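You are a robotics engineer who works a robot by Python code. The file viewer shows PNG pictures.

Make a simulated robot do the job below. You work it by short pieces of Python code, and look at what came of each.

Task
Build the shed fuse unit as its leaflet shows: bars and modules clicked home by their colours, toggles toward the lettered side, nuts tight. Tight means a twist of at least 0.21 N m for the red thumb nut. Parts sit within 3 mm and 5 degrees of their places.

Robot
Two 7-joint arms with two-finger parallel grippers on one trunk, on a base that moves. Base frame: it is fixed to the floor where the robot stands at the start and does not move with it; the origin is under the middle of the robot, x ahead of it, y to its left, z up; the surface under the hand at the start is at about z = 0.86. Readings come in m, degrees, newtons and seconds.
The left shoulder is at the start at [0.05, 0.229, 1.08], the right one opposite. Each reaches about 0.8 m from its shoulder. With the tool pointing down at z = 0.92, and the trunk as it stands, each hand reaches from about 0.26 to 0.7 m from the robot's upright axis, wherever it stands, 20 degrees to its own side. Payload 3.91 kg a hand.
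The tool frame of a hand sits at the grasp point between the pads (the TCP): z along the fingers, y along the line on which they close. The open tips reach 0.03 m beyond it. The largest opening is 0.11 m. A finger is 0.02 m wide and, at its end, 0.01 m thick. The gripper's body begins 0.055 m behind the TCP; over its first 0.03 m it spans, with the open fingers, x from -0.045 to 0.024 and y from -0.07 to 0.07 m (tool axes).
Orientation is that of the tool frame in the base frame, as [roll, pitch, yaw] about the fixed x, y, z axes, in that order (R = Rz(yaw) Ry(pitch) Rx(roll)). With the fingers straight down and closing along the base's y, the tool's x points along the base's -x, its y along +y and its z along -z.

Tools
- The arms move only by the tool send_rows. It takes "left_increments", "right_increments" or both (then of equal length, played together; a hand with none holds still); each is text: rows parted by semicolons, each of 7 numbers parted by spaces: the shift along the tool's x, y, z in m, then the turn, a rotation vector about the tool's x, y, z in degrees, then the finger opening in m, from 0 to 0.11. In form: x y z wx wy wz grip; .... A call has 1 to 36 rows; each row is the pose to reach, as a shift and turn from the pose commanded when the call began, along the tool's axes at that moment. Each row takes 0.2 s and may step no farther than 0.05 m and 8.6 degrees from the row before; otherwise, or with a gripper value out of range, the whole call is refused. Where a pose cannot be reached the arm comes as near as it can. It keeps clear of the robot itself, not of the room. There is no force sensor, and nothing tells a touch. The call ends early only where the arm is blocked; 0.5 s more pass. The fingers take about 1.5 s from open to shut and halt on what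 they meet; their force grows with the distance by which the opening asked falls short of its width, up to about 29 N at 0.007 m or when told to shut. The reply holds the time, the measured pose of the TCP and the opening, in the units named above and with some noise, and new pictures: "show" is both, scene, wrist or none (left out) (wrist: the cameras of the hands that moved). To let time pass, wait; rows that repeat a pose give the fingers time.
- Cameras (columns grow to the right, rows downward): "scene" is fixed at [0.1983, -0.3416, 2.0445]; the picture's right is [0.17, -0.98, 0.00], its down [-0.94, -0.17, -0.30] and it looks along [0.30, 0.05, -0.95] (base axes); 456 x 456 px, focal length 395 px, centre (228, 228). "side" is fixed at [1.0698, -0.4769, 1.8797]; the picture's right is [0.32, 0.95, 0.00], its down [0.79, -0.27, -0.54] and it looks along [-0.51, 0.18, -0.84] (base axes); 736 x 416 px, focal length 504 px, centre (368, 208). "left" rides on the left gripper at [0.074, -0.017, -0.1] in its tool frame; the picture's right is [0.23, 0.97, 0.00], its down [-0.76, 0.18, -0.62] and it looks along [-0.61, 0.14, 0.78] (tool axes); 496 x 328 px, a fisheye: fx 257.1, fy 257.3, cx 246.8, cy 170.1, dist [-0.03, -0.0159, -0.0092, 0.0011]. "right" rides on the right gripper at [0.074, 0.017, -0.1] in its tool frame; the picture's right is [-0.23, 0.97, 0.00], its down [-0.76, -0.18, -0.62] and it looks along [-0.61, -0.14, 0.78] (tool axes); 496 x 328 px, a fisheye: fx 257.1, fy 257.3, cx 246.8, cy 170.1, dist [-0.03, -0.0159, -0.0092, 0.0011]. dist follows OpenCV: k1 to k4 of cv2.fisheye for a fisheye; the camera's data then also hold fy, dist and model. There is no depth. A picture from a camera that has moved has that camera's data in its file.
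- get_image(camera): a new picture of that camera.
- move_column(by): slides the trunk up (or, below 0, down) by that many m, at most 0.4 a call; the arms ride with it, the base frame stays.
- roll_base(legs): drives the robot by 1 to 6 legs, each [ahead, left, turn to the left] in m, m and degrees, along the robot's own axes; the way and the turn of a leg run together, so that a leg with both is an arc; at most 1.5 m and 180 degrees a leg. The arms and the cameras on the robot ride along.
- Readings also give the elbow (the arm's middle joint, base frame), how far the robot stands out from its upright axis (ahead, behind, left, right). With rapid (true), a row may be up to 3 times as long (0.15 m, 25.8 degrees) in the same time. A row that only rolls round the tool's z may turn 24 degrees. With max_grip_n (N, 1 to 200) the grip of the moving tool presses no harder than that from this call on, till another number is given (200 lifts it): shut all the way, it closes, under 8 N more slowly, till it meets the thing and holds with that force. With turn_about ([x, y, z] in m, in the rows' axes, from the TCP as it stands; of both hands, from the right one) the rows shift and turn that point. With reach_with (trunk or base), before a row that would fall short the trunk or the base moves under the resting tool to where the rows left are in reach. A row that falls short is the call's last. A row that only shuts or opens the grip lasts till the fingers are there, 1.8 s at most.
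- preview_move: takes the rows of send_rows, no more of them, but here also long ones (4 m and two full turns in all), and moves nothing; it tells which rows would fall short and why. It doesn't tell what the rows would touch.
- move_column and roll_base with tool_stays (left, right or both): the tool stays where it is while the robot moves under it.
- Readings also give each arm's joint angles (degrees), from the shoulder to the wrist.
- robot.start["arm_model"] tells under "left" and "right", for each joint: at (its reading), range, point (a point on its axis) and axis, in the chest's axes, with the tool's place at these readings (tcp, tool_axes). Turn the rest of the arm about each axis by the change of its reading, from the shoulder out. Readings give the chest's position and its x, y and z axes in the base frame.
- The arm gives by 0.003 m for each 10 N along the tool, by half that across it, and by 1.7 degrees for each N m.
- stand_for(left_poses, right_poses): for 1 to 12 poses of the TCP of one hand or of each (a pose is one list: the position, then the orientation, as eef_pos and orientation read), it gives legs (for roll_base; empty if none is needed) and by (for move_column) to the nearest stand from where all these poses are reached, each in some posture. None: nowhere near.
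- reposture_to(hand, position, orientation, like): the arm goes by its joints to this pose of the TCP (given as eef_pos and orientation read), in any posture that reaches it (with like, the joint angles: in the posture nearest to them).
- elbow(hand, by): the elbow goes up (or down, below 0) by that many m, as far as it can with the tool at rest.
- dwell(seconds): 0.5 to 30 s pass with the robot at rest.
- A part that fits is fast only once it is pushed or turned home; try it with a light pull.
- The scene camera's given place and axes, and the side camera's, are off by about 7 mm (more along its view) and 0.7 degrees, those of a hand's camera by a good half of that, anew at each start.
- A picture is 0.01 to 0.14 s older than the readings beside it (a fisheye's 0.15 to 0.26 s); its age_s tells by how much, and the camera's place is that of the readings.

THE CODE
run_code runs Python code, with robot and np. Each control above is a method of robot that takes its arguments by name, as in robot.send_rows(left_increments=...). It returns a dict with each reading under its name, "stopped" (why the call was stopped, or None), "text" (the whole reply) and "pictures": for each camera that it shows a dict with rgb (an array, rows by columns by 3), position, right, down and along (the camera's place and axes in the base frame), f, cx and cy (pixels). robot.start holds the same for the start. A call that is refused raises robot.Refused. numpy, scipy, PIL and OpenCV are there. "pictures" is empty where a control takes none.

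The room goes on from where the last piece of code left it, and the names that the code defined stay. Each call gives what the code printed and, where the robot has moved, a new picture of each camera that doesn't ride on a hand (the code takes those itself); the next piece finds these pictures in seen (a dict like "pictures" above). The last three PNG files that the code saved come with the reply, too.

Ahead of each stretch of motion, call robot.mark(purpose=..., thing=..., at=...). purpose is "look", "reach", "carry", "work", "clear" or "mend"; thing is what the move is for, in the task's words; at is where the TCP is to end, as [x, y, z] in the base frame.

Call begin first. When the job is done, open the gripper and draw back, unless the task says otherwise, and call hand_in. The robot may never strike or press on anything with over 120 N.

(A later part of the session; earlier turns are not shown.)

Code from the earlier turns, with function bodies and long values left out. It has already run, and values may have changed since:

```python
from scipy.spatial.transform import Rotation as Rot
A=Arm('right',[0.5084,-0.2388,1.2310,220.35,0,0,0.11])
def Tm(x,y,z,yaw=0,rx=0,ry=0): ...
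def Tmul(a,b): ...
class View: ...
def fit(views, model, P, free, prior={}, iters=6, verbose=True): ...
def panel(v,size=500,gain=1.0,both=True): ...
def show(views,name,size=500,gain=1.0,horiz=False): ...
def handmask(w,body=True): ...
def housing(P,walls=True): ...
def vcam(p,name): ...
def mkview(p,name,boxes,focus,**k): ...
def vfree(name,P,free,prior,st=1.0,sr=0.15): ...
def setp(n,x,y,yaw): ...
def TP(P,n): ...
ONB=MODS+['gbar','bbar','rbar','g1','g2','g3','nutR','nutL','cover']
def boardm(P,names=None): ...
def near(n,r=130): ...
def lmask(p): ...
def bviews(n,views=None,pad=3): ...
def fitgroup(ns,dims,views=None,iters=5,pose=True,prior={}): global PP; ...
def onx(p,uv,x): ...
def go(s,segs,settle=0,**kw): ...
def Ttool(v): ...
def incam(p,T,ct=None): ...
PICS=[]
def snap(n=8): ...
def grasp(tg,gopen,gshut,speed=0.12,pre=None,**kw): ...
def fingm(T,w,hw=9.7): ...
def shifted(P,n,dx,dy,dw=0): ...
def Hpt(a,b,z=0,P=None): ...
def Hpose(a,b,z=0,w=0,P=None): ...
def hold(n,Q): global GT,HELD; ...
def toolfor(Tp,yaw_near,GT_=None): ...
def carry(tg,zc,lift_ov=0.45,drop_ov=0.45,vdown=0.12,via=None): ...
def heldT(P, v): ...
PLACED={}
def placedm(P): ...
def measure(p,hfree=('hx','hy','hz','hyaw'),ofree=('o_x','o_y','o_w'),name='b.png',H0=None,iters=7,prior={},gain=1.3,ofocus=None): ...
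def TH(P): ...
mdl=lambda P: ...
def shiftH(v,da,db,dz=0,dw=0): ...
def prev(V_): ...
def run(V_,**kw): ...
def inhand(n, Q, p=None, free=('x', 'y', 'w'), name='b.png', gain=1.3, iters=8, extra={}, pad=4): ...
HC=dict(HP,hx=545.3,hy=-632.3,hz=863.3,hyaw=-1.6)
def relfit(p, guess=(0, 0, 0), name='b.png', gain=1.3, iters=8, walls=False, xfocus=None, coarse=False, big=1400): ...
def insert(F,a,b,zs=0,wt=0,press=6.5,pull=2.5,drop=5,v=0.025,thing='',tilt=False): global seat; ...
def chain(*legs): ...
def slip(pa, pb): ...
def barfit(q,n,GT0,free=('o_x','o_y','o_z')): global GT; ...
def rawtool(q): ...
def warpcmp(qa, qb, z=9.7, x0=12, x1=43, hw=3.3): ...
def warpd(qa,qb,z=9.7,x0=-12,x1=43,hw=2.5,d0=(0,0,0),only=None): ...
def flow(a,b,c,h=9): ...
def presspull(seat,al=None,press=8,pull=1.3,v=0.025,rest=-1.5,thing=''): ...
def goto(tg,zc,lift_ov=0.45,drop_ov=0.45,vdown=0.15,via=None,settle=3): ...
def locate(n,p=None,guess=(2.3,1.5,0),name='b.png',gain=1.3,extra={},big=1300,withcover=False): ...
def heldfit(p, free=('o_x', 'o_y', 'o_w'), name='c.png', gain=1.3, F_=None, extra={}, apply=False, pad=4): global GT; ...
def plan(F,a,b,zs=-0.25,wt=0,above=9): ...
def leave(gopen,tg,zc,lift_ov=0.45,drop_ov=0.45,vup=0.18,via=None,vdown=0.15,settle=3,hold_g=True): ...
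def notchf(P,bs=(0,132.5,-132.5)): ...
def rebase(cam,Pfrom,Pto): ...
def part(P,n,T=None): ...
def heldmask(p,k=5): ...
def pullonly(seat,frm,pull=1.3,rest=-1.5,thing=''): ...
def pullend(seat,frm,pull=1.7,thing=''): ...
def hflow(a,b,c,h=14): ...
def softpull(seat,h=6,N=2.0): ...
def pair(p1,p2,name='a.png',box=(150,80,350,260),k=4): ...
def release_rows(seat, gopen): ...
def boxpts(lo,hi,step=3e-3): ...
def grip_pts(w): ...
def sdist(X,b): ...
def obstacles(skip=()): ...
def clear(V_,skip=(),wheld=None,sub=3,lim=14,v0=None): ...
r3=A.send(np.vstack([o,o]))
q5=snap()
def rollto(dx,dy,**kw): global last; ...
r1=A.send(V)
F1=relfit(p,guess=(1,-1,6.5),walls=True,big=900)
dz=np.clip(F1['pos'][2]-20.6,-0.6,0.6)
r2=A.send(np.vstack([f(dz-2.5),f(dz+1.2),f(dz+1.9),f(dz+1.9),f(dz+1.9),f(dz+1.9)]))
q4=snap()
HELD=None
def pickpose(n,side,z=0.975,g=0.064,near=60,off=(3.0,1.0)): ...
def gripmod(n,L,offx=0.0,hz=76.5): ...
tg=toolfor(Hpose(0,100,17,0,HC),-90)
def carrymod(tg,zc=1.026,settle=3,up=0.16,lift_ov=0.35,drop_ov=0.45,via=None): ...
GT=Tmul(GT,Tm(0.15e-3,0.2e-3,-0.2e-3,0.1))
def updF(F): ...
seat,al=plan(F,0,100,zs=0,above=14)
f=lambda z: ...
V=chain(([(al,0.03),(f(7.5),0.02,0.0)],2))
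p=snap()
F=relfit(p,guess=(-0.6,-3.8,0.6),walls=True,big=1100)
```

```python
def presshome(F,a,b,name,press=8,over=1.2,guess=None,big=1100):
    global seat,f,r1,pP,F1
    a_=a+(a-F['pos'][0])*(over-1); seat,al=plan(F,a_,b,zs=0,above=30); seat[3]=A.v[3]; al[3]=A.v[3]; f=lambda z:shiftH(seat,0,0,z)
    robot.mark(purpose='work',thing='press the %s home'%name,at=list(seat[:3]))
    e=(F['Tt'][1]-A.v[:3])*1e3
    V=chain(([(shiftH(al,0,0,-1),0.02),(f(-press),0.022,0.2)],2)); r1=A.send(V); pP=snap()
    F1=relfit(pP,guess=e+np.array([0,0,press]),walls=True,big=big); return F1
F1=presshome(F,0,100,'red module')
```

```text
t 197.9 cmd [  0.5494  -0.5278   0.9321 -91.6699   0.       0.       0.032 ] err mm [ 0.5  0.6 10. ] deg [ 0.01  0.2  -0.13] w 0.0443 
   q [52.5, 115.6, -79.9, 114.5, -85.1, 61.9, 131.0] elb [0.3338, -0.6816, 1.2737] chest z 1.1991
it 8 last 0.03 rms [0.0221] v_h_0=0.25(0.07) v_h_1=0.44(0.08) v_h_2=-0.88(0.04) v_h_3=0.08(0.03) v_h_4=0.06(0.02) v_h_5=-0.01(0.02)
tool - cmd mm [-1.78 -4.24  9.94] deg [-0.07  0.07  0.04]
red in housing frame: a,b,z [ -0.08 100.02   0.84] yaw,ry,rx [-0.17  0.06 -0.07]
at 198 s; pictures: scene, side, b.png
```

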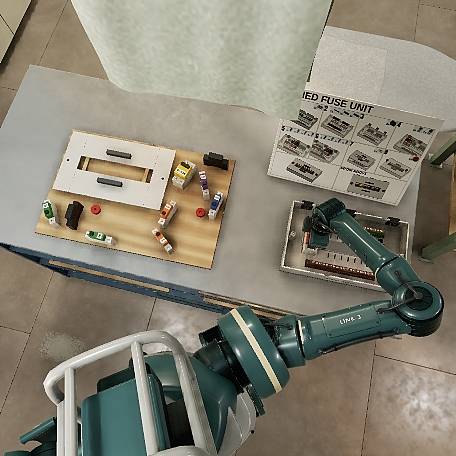

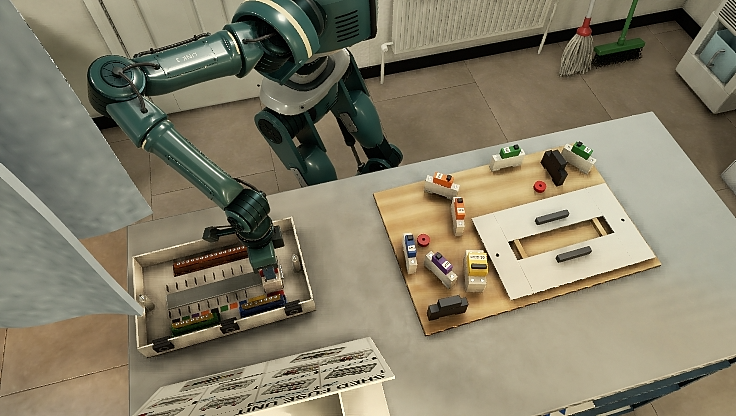

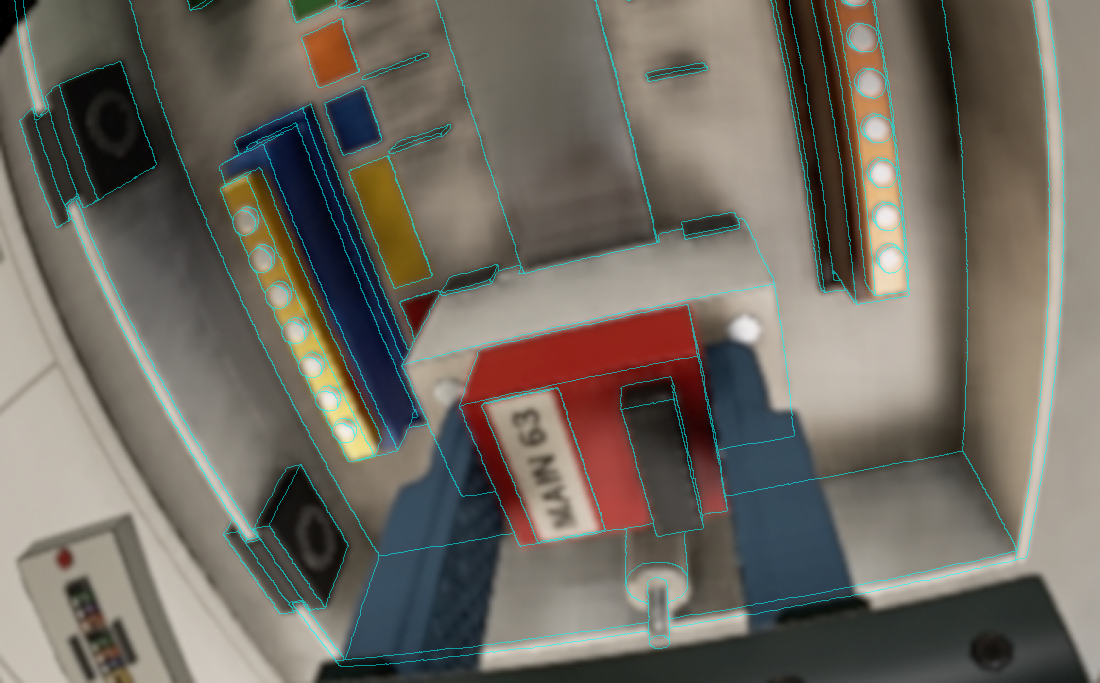

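```python
def pulltest(F1,name,pull=1.9):
    global q4,r2,dz
    dz=F1['pos'][2]
    robot.mark(purpose='work',thing='light pull on the %s'%name,at=list(f(dz+pull)[:3]))
    r2=A.send(np.vstack([f(dz-3),f(dz+pull-0.7),f(dz+pull),f(dz+pull),f(dz+pull)]),quiet=True); q4=snap()
    d=(np.array(r2['right_eef_pos'])-r1['right_eef_pos'])*1e3
    F2=relfit(q4,guess=(F1['Tt'][1]-q4['cmd'][:3])*1e3,walls=True,big=700,name='c.png')
    print('t',r2['time'],'reading moved',np.round(d,1),'picture moved',np.round(F2['pos']-F1['pos'],2)); return F2
F2=pulltest(F1,'red module')
```

```text
it 4 last 0.03 rms [0.022] v_h_0=-0.08(0.07) v_h_1=0.18(0.08) v_h_2=-0.07(0.04) v_h_3=0.06(0.03) v_h_4=0.04(0.02) v_h_5=0.00(0.02)
tool - cmd mm [-1.79 -4.24 -0.72] deg [-0.05  0.05  0.02]
red in housing frame: a,b,z [ -0.06 100.05   0.93] yaw,ry,rx [-0.19  0.04 -0.05]
t 199.0 reading moved [0.  0.  0.1] picture moved [0.02 0.03 0.09]
at 199 s; pictures: scene, side, c.png
```

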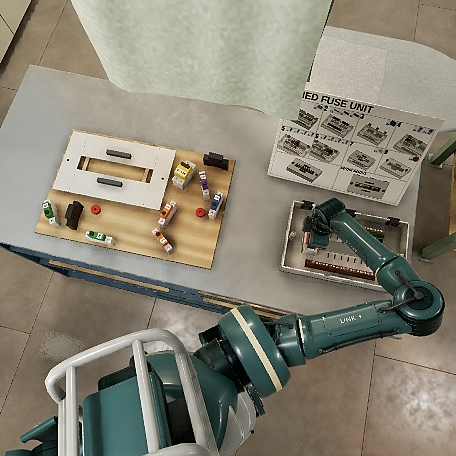

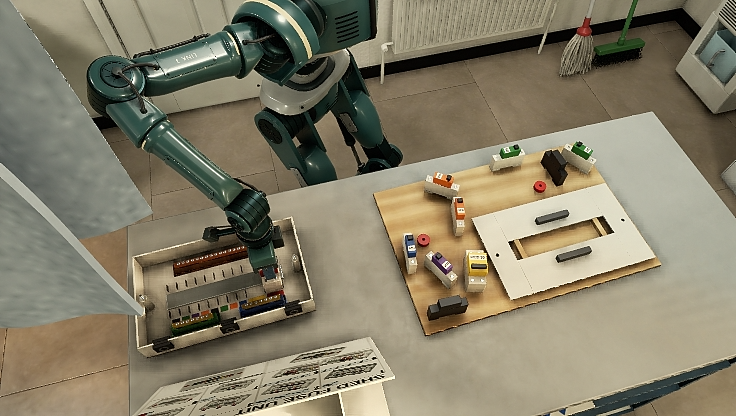

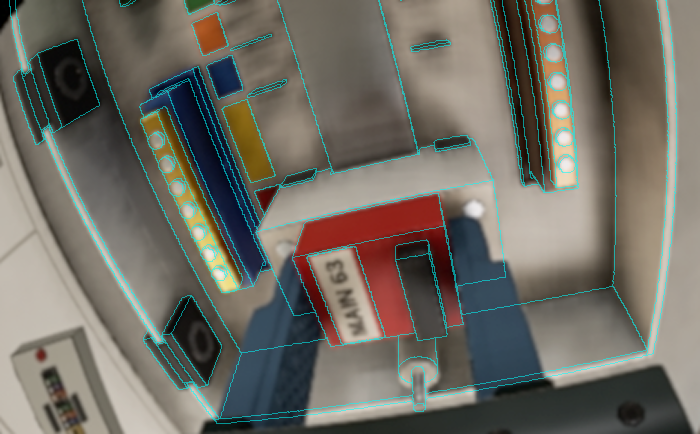

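```python
def letgo(n,a,b,name,gopen=0.056,z=None):
    global HELD,q5,r3
    robot.mark(purpose='clear',thing=name,at=list(A.v[:3]))
    o=A.W(g=gopen); r3=A.send(np.vstack([o,o]),quiet=True); q5=snap()
    PLACED[n]=(a,b,F2['pos'][2] if z is None else z,0); HELD=None
    F3=relfit(q5,guess=(F2['Tt'][1]-q5['cmd'][:3])*1e3+np.array([0,0,1]),walls=True,big=900)
    print('t',r3['time'],'w',r3['right_width'],'spring-back: reading',np.round((np.array(r3['right_eef_pos'])-r2['right_eef_pos'])*1e3,1),'picture',np.round((F3['Th'][1]-F2['Th'][1])*1e3,2))
    # the part where it was left
    P=dict(F3['P'],o_x=0.,o_y=0.,o_z=0.,o_w=0.); keep=PLACED.pop(n); stat=housing(P)+placedm(P)
    mdl=lambda P:part(P,n,Hpose(keep[0]+P['o_x'],keep[1]+P['o_y'],keep[2]+P['o_z'],P['o_w'],P))
    v=View(F3['cam'],None,mdl(P),hide=handmask(q5['w']),hp=2.5,pad=4)
    P=fit([v],lambda P:stat+mdl(P),P,{k:.3 for k in('o_x','o_y','o_z','o_w')},iters=6); PLACED[n]=keep
    print(n,'left at',np.round([keep[0]+P['o_x'],keep[1]+P['o_y'],keep[2]+P['o_z'],P['o_w']],2)); return F3
F3=letgo('red',0,100,'red module')
tg=pickpose('yellow',-1); print(tg)
V=goto(tg,0.985,lift_ov=0.3,drop_ov=0.5); prev(V); clear(V)
```

```text
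it 8 last 0.14 rms [0.0237] v_h_0=-0.38(0.06) v_h_1=1.29(0.07) v_h_2=-1.10(0.04) v_h_3=0.15(0.02) v_h_4=0.01(0.02) v_h_5=-0.08(0.02)
tool - cmd mm [-1.43 -4.28  1.72] deg [-0.16  0.    0.06]
t 199.8 w 0.0558 spring-back: reading [ 1.5 -1.5  2.2] picture [ 0.35 -0.03  2.45]
it 6 last 0.04 rms [0.0333] o_x=0.10(0.06) o_y=0.33(0.09) o_z=-0.42(0.14) o_w=-0.14(0.13)
red left at [  0.1  100.33   0.51  -0.14]
[ 0.6913 -0.1129  0.975  69.7063  0.      0.      0.064 ]
27 rows: every row is in reach
P:red/finger 4.2@0.0
at 200 s; pictures: scene, side, b.png
```

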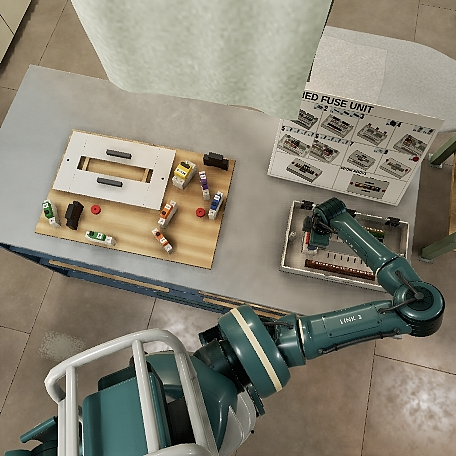

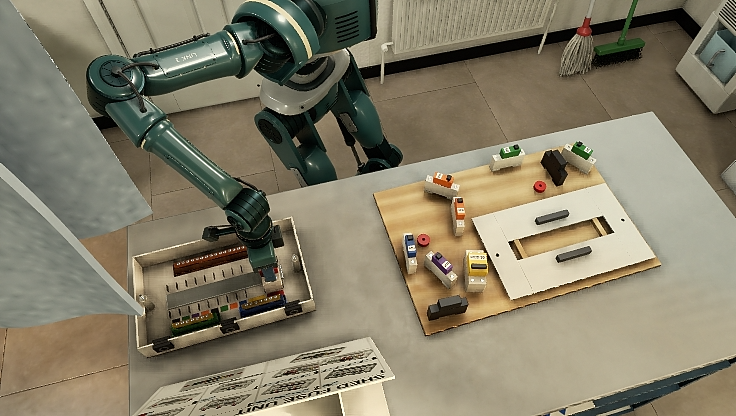

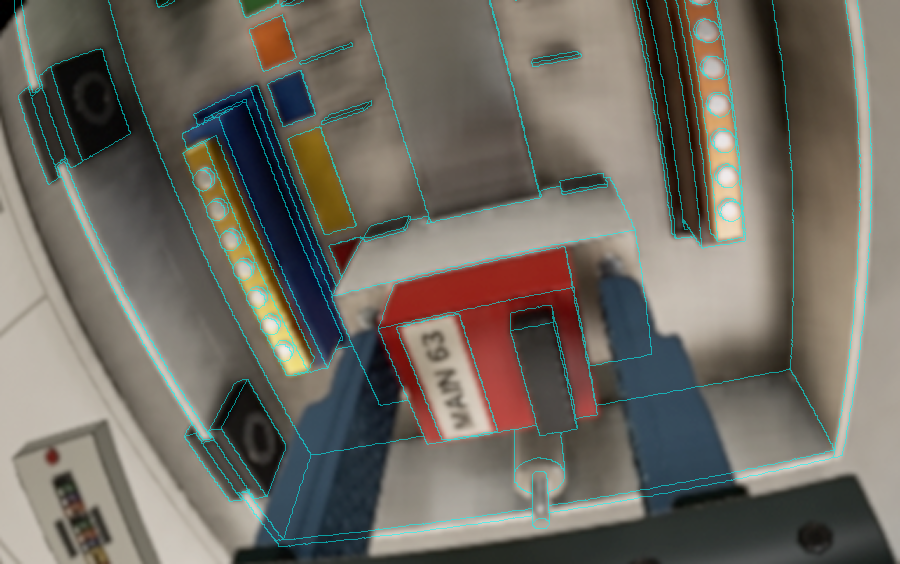

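```python
PLACED['red']=(0,100,0.7,0)
robot.mark(purpose='reach',thing='yellow module',at=[tg[0],tg[1],0.941])
run(V); p=snap(); L=locate('yellow',guess=(3,1,0))
```

```text
t 205.3 cmd [ 0.6913 -0.1129  0.975  69.7063  0.      0.      0.064 ] err mm [1.4 0.3 0.9] deg [-0.37  0.45  0.09] w 0.0632 
   q [76.4, 34.2, -67.9, 54.8, -107.3, 95.5, -11.7] elb [0.521, -0.3537, 1.1449] chest z 1.2005
it 7 last 0.1 rms [0.0298] v_h_0=2.65(0.13) v_h_1=-0.96(0.14) v_h_2=1.18(0.11) v_h_3=-0.39(0.04) v_h_4=-0.40(0.03) v_h_5=0.10(0.03)
tool - cmd mm [ 4.09 -0.51 -0.96] deg [-0.19  0.43 -0.32]
it 5 last 0.04 rms [0.0341] yellow_x=694.29(0.08) yellow_y=-112.05(0.08) yellow_w=159.04(0.18)
yellow moved from the first estimate [np.float64(-0.04), np.float64(-0.12), np.float64(-0.67)] cmd frame [ 691.01 -111.18  864.96] 159.36
at 205 s; pictures: scene, side, b.png
```

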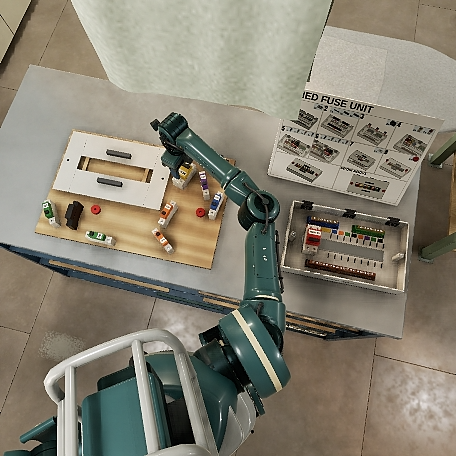

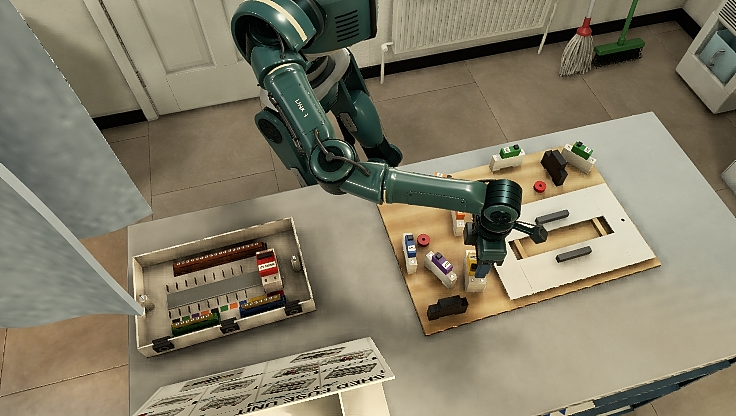

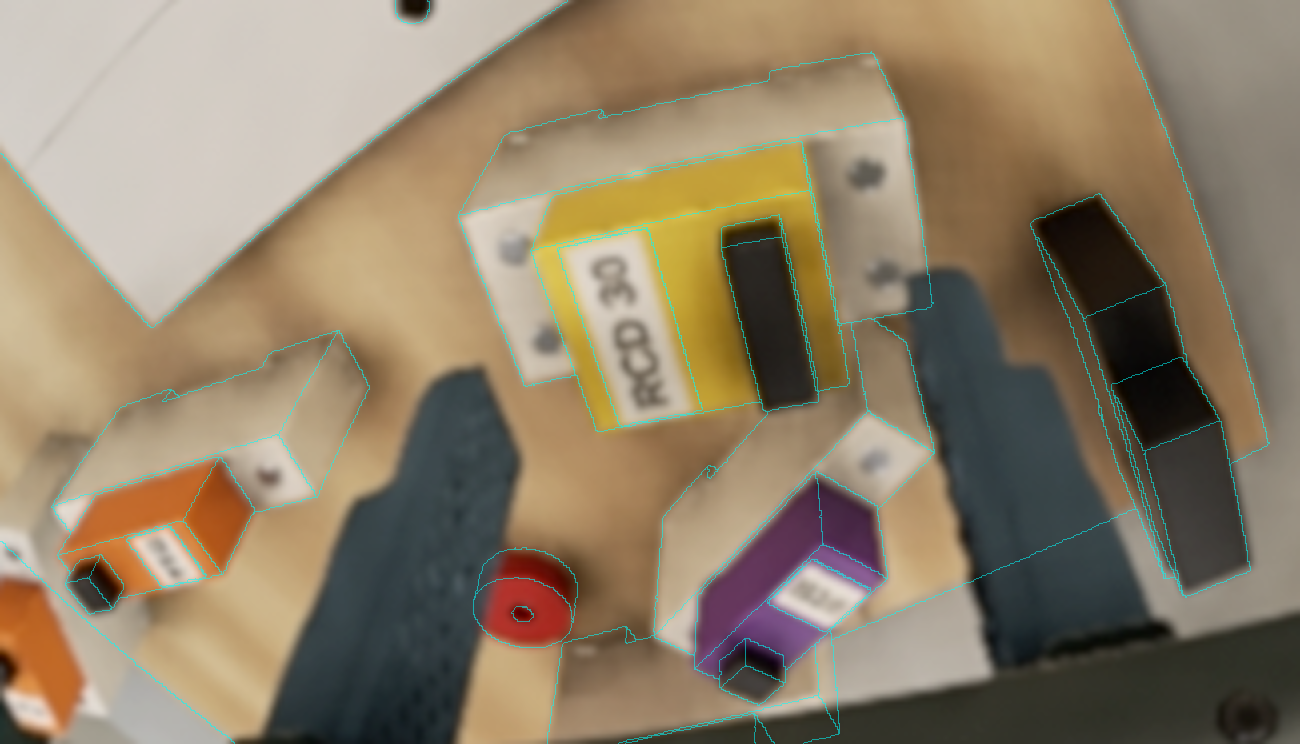

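```python
Q=gripmod('yellow',L)
Q=inhand('yellow',Q,free=('x','y','z','w'),gain=1.2); hold('yellow',Q)
EH={-1:np.array([-1.2,-4.1,0.9]),1:np.array([0.8,-0.8,0.5])}
def hoverpose(b,side,z=17,db=-3.5):
    tg=toolfor(Hpose(0,b+db,z,0,HC),90*side); tg[:3]-=EH[side]*1e-3; tg[6]=0.032; return tg
def clearH(V,side,w=0.0443):
    V2=V.copy(); k=np.clip((-0.3-V2[:,1])/0.15,0,1)[:,None]; V2[:,:3]+=k*EH[side]*1e-3; return clear(V2,wheld=w)
tg=hoverpose(60,-1); ONB.remove('yellow'); V=carrymod(tg,drop_ov=0.45); prev(V); clearH(V,-1); print(np.round(V[-10:,:4],4))
```

```text
yellow/finger 3.8@1.0
t 207.3 cmd [ 0.6915 -0.1114  0.9415 69.3606  0.      0.      0.032 ] err mm [3.1 0.9 0.7] deg [-0.14  0.48 -0.26] w 0.0445 
   q [73.6, 33.3, -68.6, 52.9, -108.0, 91.7, -11.9] elb [0.5171, -0.3513, 1.1321] chest z 1.2005
it 8 last 0.34 rms [0.0328] yellow_x=690.52(0.08) yellow_y=-111.24(0.09) yellow_z=1.51(0.15) yellow_w=159.21(0.17)
in hand: origin [-0.22 -0.98 75.95] 
 [[ 0.0027 -1.      0.    ]
 [-1.     -0.0027  0.    ]
 [ 0.      0.     -1.    ]]
30 rows: every row is in reach
board/held 1.5@0.0; P:red/held 4.3@23.3; H:rib/held 6.4@27.0; purple/held 12.8@7.7; H:rail/held 13.2@27.0
[[  0.5658  -0.513    1.026  -71.0949]
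 [  0.5586  -0.5362   1.026  -79.1883]
 [  0.5518  -0.5579   1.0224 -86.785 ]
 [  0.5481  -0.5696   1.0066 -90.8894]
 [  0.5476  -0.5712   0.9814 -91.4453]
 [  0.5476  -0.5712   0.9624 -91.4453]
 [  0.5476  -0.5712   0.9561 -91.4453]
 [  0.5476  -0.5712   0.9561 -91.4453]
 [  0.5476  -0.5712   0.9561 -91.4453]
 [  0.5476  -0.5712   0.9561 -91.4453]]
at 207 s; pictures: scene, side, b.png
```

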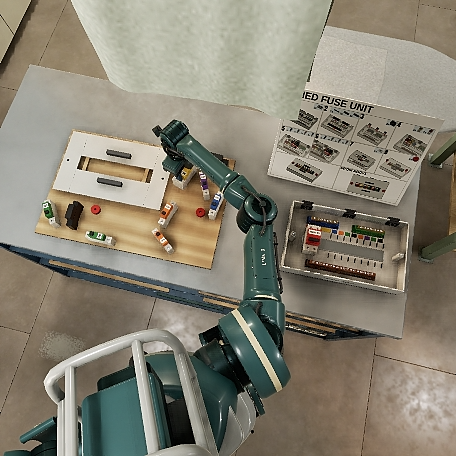

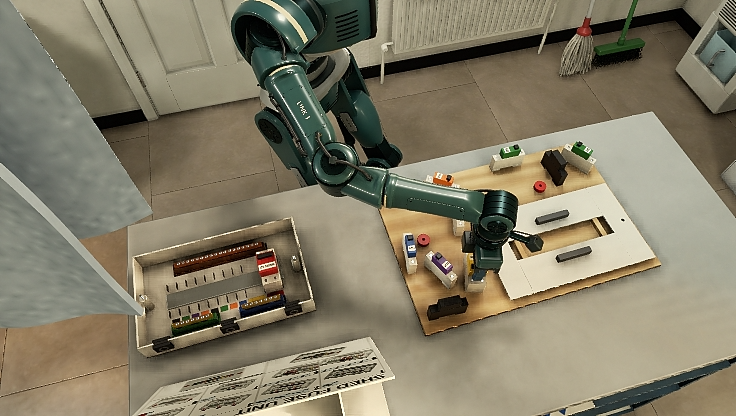

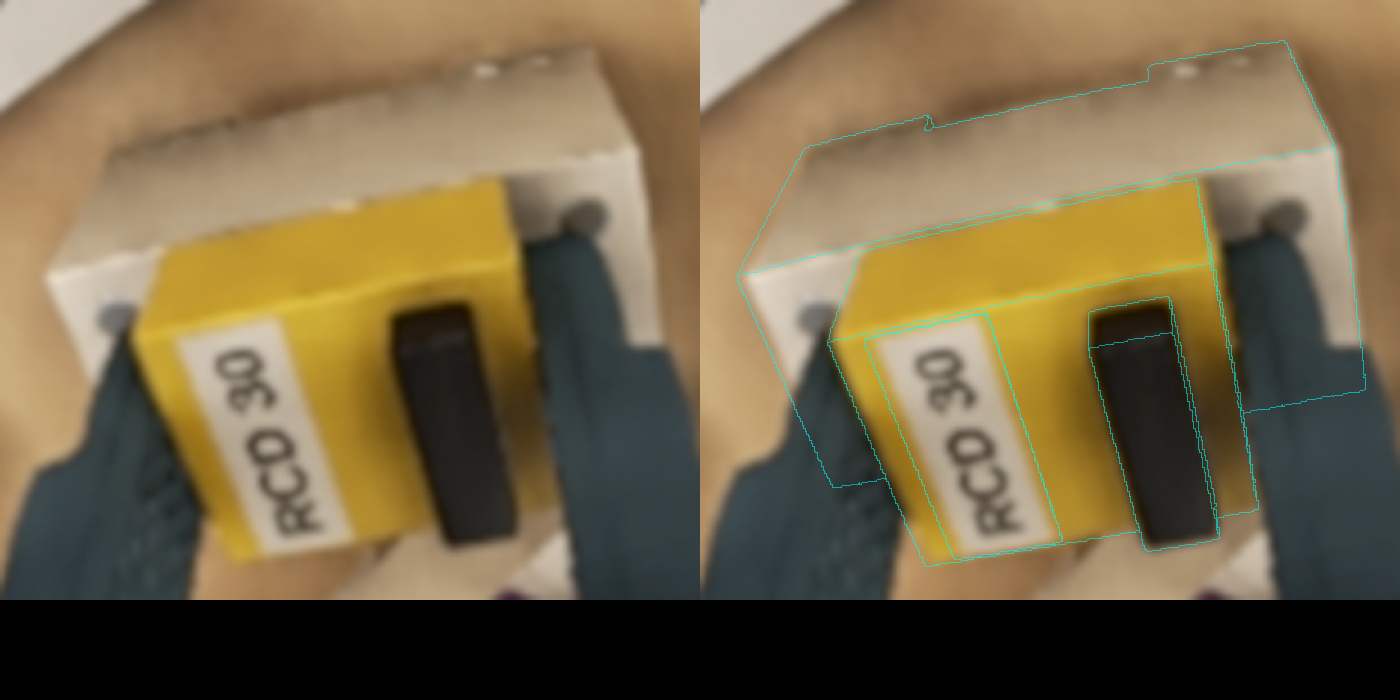

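```python
V=carrymod(tg,drop_ov=0.28); clearH(V,-1)
robot.mark(purpose='carry',thing='yellow module, to its slot',at=[tg[0],tg[1]+0.0035,tg[2]-0.017])
run(V); p=snap(); F=relfit(p,guess=EH[-1],walls=True); P_=heldfit(p,free=('o_x','o_y','o_w','o_z'),gain=1.2)
```

```text
board/held 1.5@0.0; P:red/held 5.5@26.0; H:rib/held 6.4@28.0; purple/held 12.8@7.3; H:rail/held 13.2@28.0
t 213.6 cmd [  0.5476  -0.5712   0.9561 -91.4453   0.       0.       0.032 ] err mm [0.5 0.6 0.6] deg [-0.2   0.11 -0.05] w 0.0445 
   q [59.8, 120.8, -84.8, 111.8, -83.4, 65.1, 122.2] elb [0.3011, -0.69, 1.2722] chest z 1.1992
it 8 last 0.42 rms [0.022] v_h_0=-0.70(0.07) v_h_1=-0.21(0.07) v_h_2=-0.29(0.04) v_h_3=0.11(0.02) v_h_4=0.20(0.02) v_h_5=0.14(0.02)
tool - cmd mm [-1.1  -4.68  0.83] deg [-0.04  0.27  0.01]
yellow in housing frame: a,b,z [-0.24 55.85 16.93] yaw,ry,rx [ 0.01  0.27 -0.05]
it 3 last 0.03 rms [0.0317] o_x=-0.01(0.05) o_y=0.01(0.07) o_w=0.16(0.08) o_z=-0.18(0.12)
refit: in tool [-0.23 -0.97 76.14] in housing [-0.25 55.86 16.74] [ 0.18  0.27 -0.05]
at 214 s; pictures: scene, side, b.png, c.png
```

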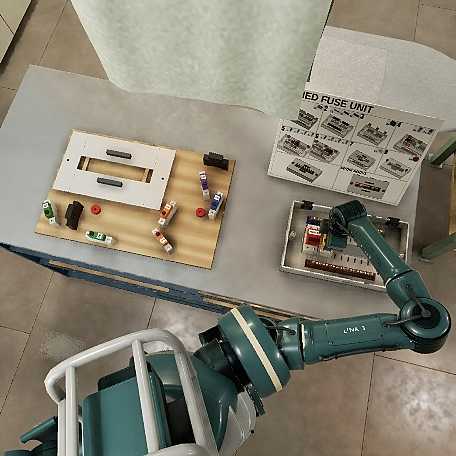

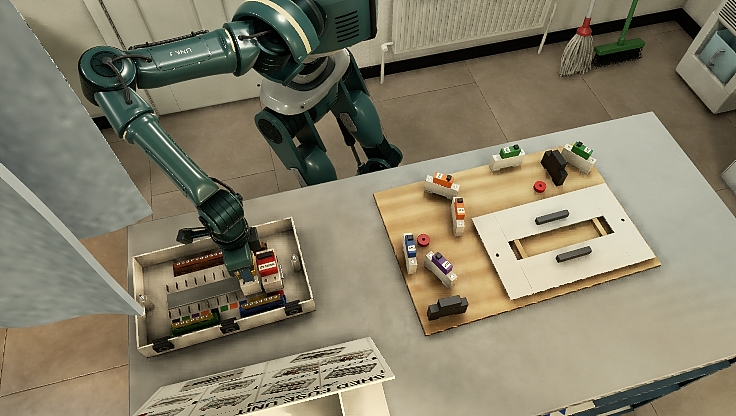

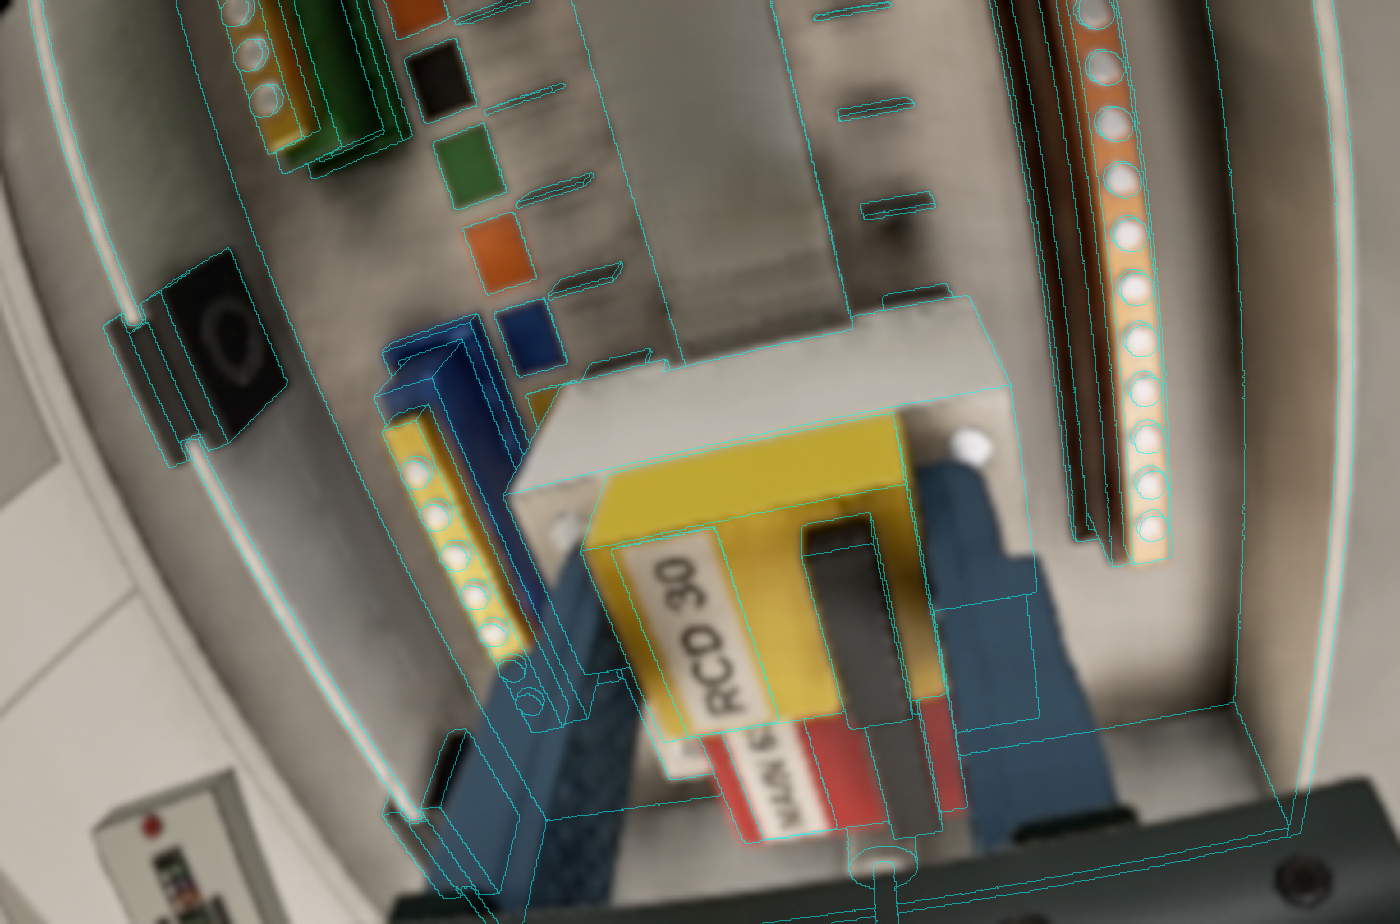

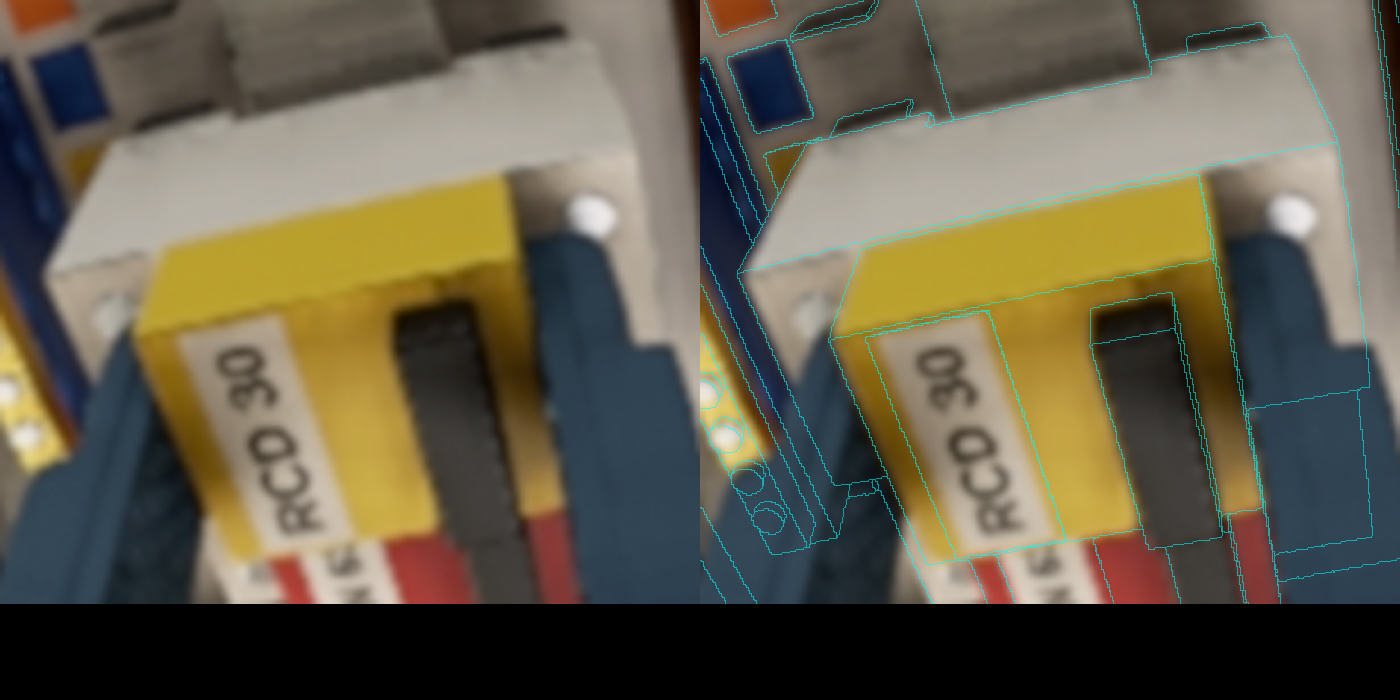

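```python
GT=Tmul(GT,Tm(0,0.15e-3,-0.5e-3,0.08)); updF(F)
def feed(F,b,a=0,ob=0.3,zf=7.5,big=1100):
    global seat,f
    seat,al=plan(F,a,b+ob,zs=0,above=14); f=lambda z:shiftH(seat,0,0,z); e=(F['Tt'][1]-A.v[:3])*1e3
    V=chain(([(al,0.03),(f(zf),0.02,0.0)],2)); r=A.send(V); p=snap(); return relfit(p,guess=e,walls=True,big=big)
F=feed(F,60)
```

```text
held at [-0.24 56.   16.43] [ 0.09  0.27 -0.05]
t 215.5 cmd [  0.548   -0.5669   0.9471 -91.5382   0.       0.       0.032 ] err mm [ 0.3 -0.9  6.5] deg [-0.11 -0.2   0.04] w 0.0445 
   q [59.4, 120.1, -85.1, 112.0, -83.9, 64.2, 123.1] elb [0.307, -0.6882, 1.2704] chest z 1.2
it 8 last 1.55 rms [0.0322] v_h_0=0.17(0.08) v_h_1=2.40(0.12) v_h_2=-1.42(0.08) v_h_3=0.16(0.04) v_h_4=0.22(0.02) v_h_5=-0.19(0.03)
tool - cmd mm [-1.57 -3.81  3.2 ] deg [-0.14  0.09  0.28]
yellow in housing frame: a,b,z [-0.23 61.04  9.87] yaw,ry,rx [ 0.27  0.09 -0.14]
at 216 s; pictures: scene, side, b.png
```

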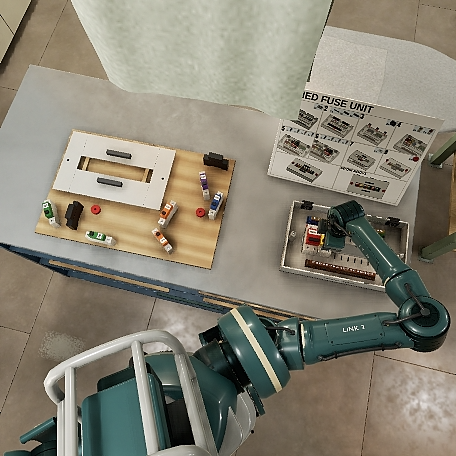

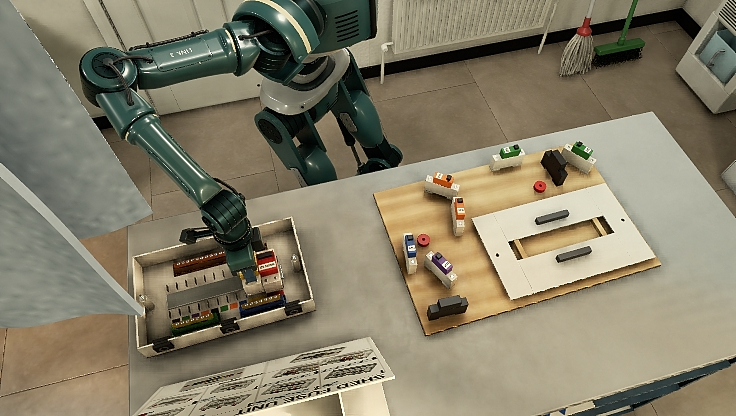

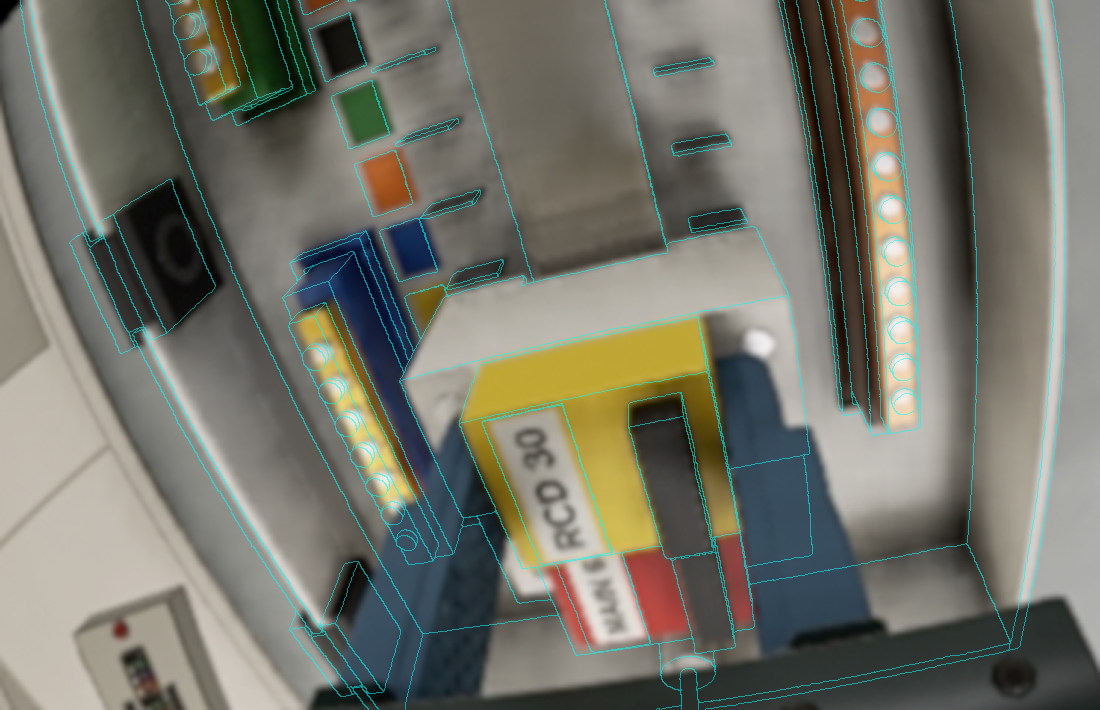

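```python
p=PICS[-1]; F=relfit(p,guess=(-1.3,-4.5,6),walls=True,coarse=True); P_=heldfit(p,free=('o_x','o_y','o_w','o_z','o_rx'),gain=1.2)
```

```text
it 8 last 0.17 rms [0.023] v_h_0=-0.37(0.07) v_h_1=-0.01(0.07) v_h_2=-0.05(0.04) v_h_3=-0.15(0.02) v_h_4=0.07(0.02) v_h_5=-0.13(0.02)
tool - cmd mm [-1.05 -4.33  6.24] deg [ 0.14 -0.06  0.14]
yellow in housing frame: a,b,z [ 0.51 60.9  12.92] yaw,ry,rx [ 0.13 -0.06  0.14]
it 8 last 0.87 rms [0.0325] o_x=0.04(0.05) o_y=0.11(0.09) o_w=0.29(0.11) o_z=-1.43(0.15) o_rx=-0.92(0.11)
refit: in tool [-0.49 -1.02 77.89] in housing [ 0.55 61.02 11.48] [ 0.42 -0.06 -0.78]
at 216 s; pictures: b.png, c.png
```

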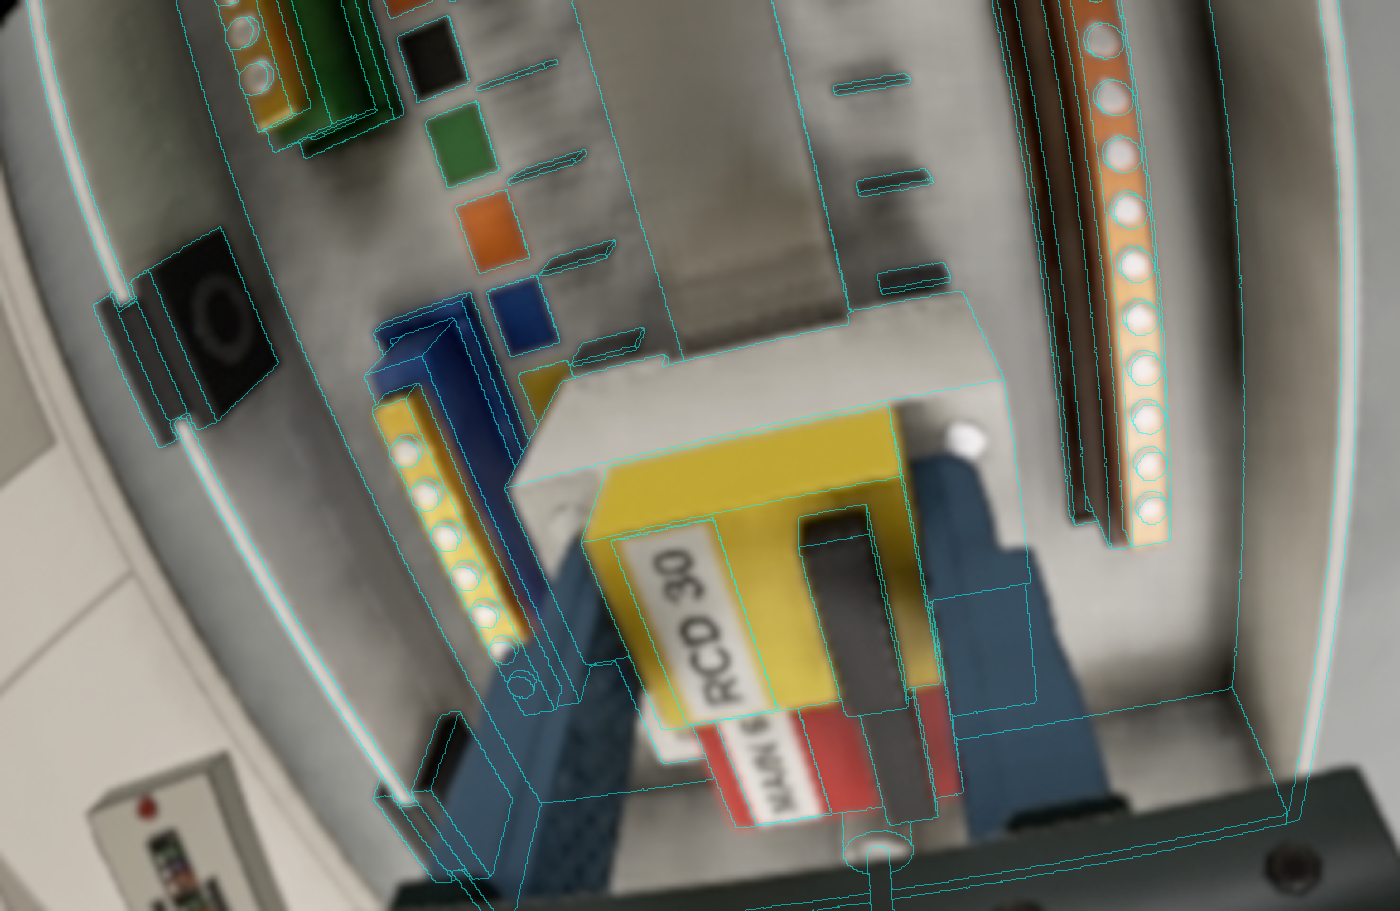

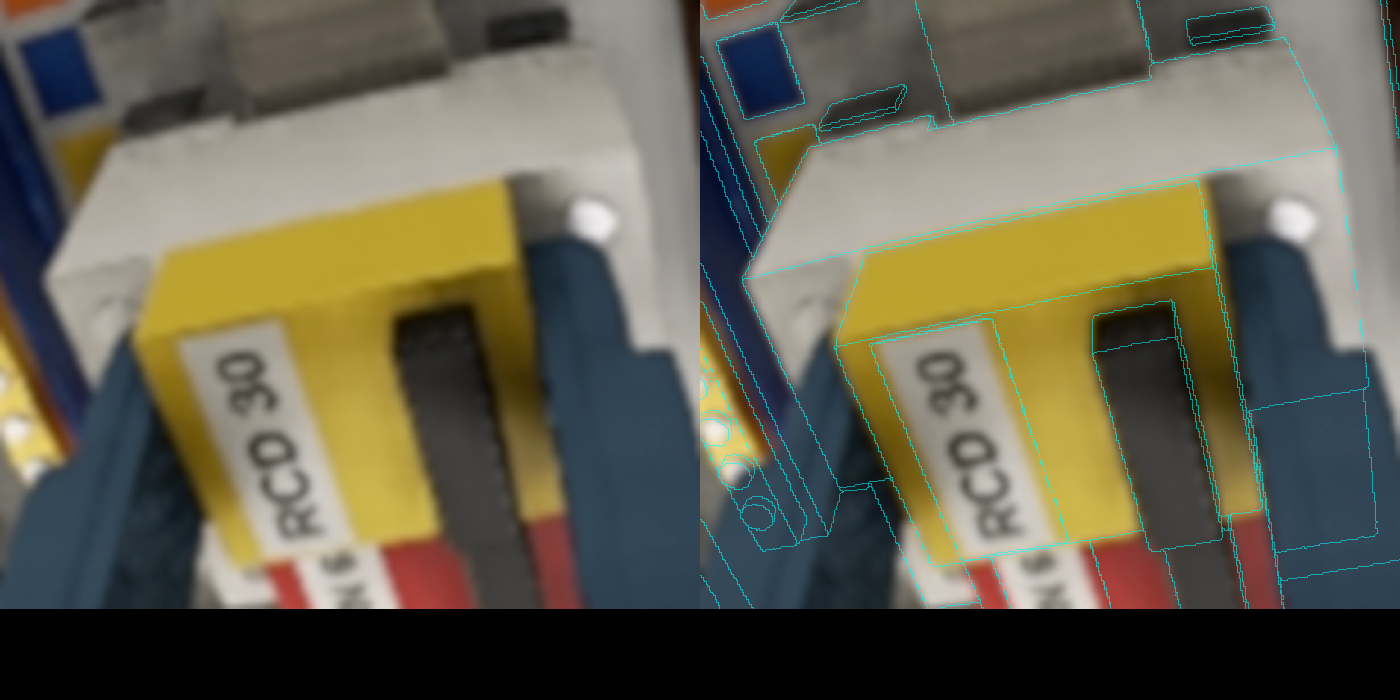

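```python
robot.mark(purpose='mend',thing='slide the yellow module off the rib into its slot',at=list(f(7.5)[:3]))
c0=A.v.copy(); g_=lambda da,db,dz:shiftH(c0,da,db,dz)
r=A.send(np.vstack([g_(0,0,3.6),g_(-0.1,-0.4,3.8),g_(-0.2,-0.8,3.8),g_(-0.2,-1.1,3.4),g_(-0.2,-1.0,1.5),g_(-0.2,-0.8,0),g_(-0.2,-0.8,0),g_(-0.2,-0.8,0)])); p=snap()
F=relfit(p,guess=(-1.1,-4.5,np.clip(A.e[2]*1e3,1,6)),walls=True,coarse=True,big=1100)
```

```text
t 217.2 cmd [  0.5478  -0.5677   0.9471 -91.5382   0.       0.       0.032 ] err mm [ 0.4 -0.4  6.4] deg [-0.01 -0.3   0.04] w 0.0445 
   q [59.4, 120.2, -85.2, 112.1, -83.8, 63.8, 122.9] elb [0.3023, -0.6899, 1.2701] chest z 1.2
it 8 last 0.4 rms [0.022] v_h_0=0.54(0.06) v_h_1=0.03(0.08) v_h_2=0.47(0.04) v_h_3=-0.27(0.02) v_h_4=-0.09(0.02) v_h_5=-0.30(0.02)
tool - cmd mm [-1.24 -3.64  6.05] deg [ 0.19 -0.32  0.18]
yellow in housing frame: a,b,z [ 0.43 60.87 12.73] yaw,ry,rx [ 0.17 -0.31  0.2 ]
at 217 s; pictures: scene, side, b.png
```

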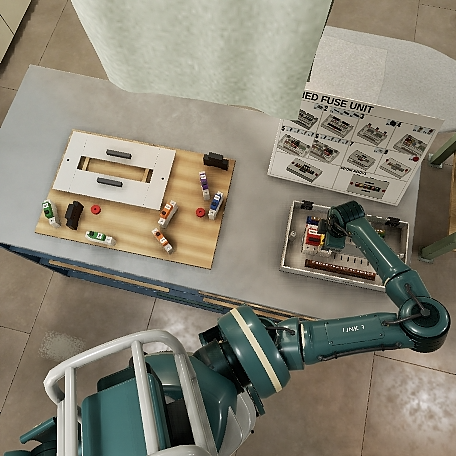

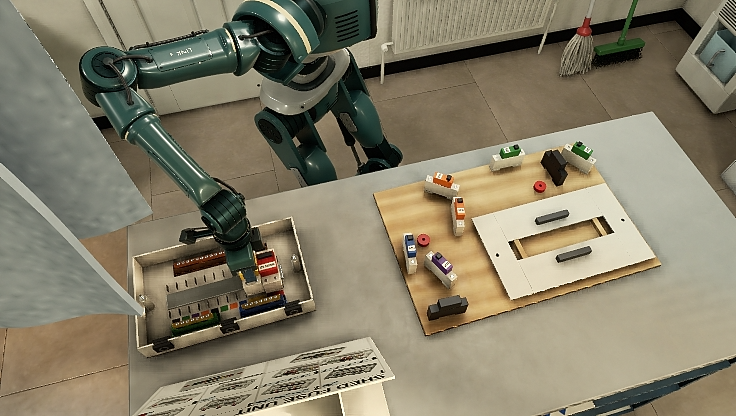

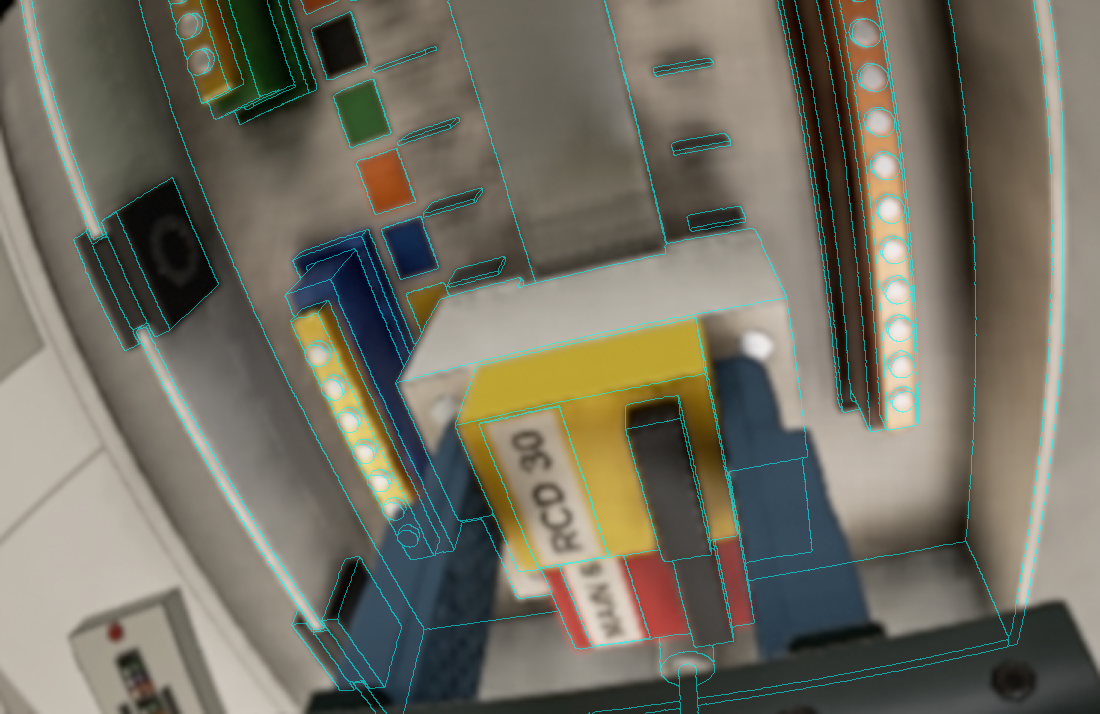

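```python
c0=A.v.copy(); g_=lambda da,db,dz:shiftH(c0,da,db,dz)
r=A.send(np.vstack([g_(0,0,4),g_(0,0,7.5),g_(0,0,8),g_(0,0,8),g_(0,0,8),g_(0,0,8)])); p=snap()
F=relfit(p,guess=(-1.1,-4.5,0.3),walls=True,coarse=True,big=1100)
```

```text
t 218.5 cmd [  0.5478  -0.5677   0.9551 -91.5382   0.       0.       0.032 ] err mm [0.1 1.3 1.1] deg [-0.4   0.11  0.04] w 0.0445 
   q [59.1, 120.3, -84.3, 112.2, -83.5, 64.9, 123.1] elb [0.3061, -0.6908, 1.2721] chest z 1.201
it 8 last 0.23 rms [0.0216] v_h_0=0.02(0.07) v_h_1=1.75(0.08) v_h_2=0.45(0.04) v_h_3=0.39(0.02) v_h_4=0.19(0.02) v_h_5=0.03(0.01)
tool - cmd mm [-1.27 -3.45  0.48] deg [-0.33  0.26  0.09]
yellow in housing frame: a,b,z [-0.36 60.35 15.14] yaw,ry,rx [ 0.07  0.25 -0.34]
at 219 s; pictures: scene, side, b.png
```

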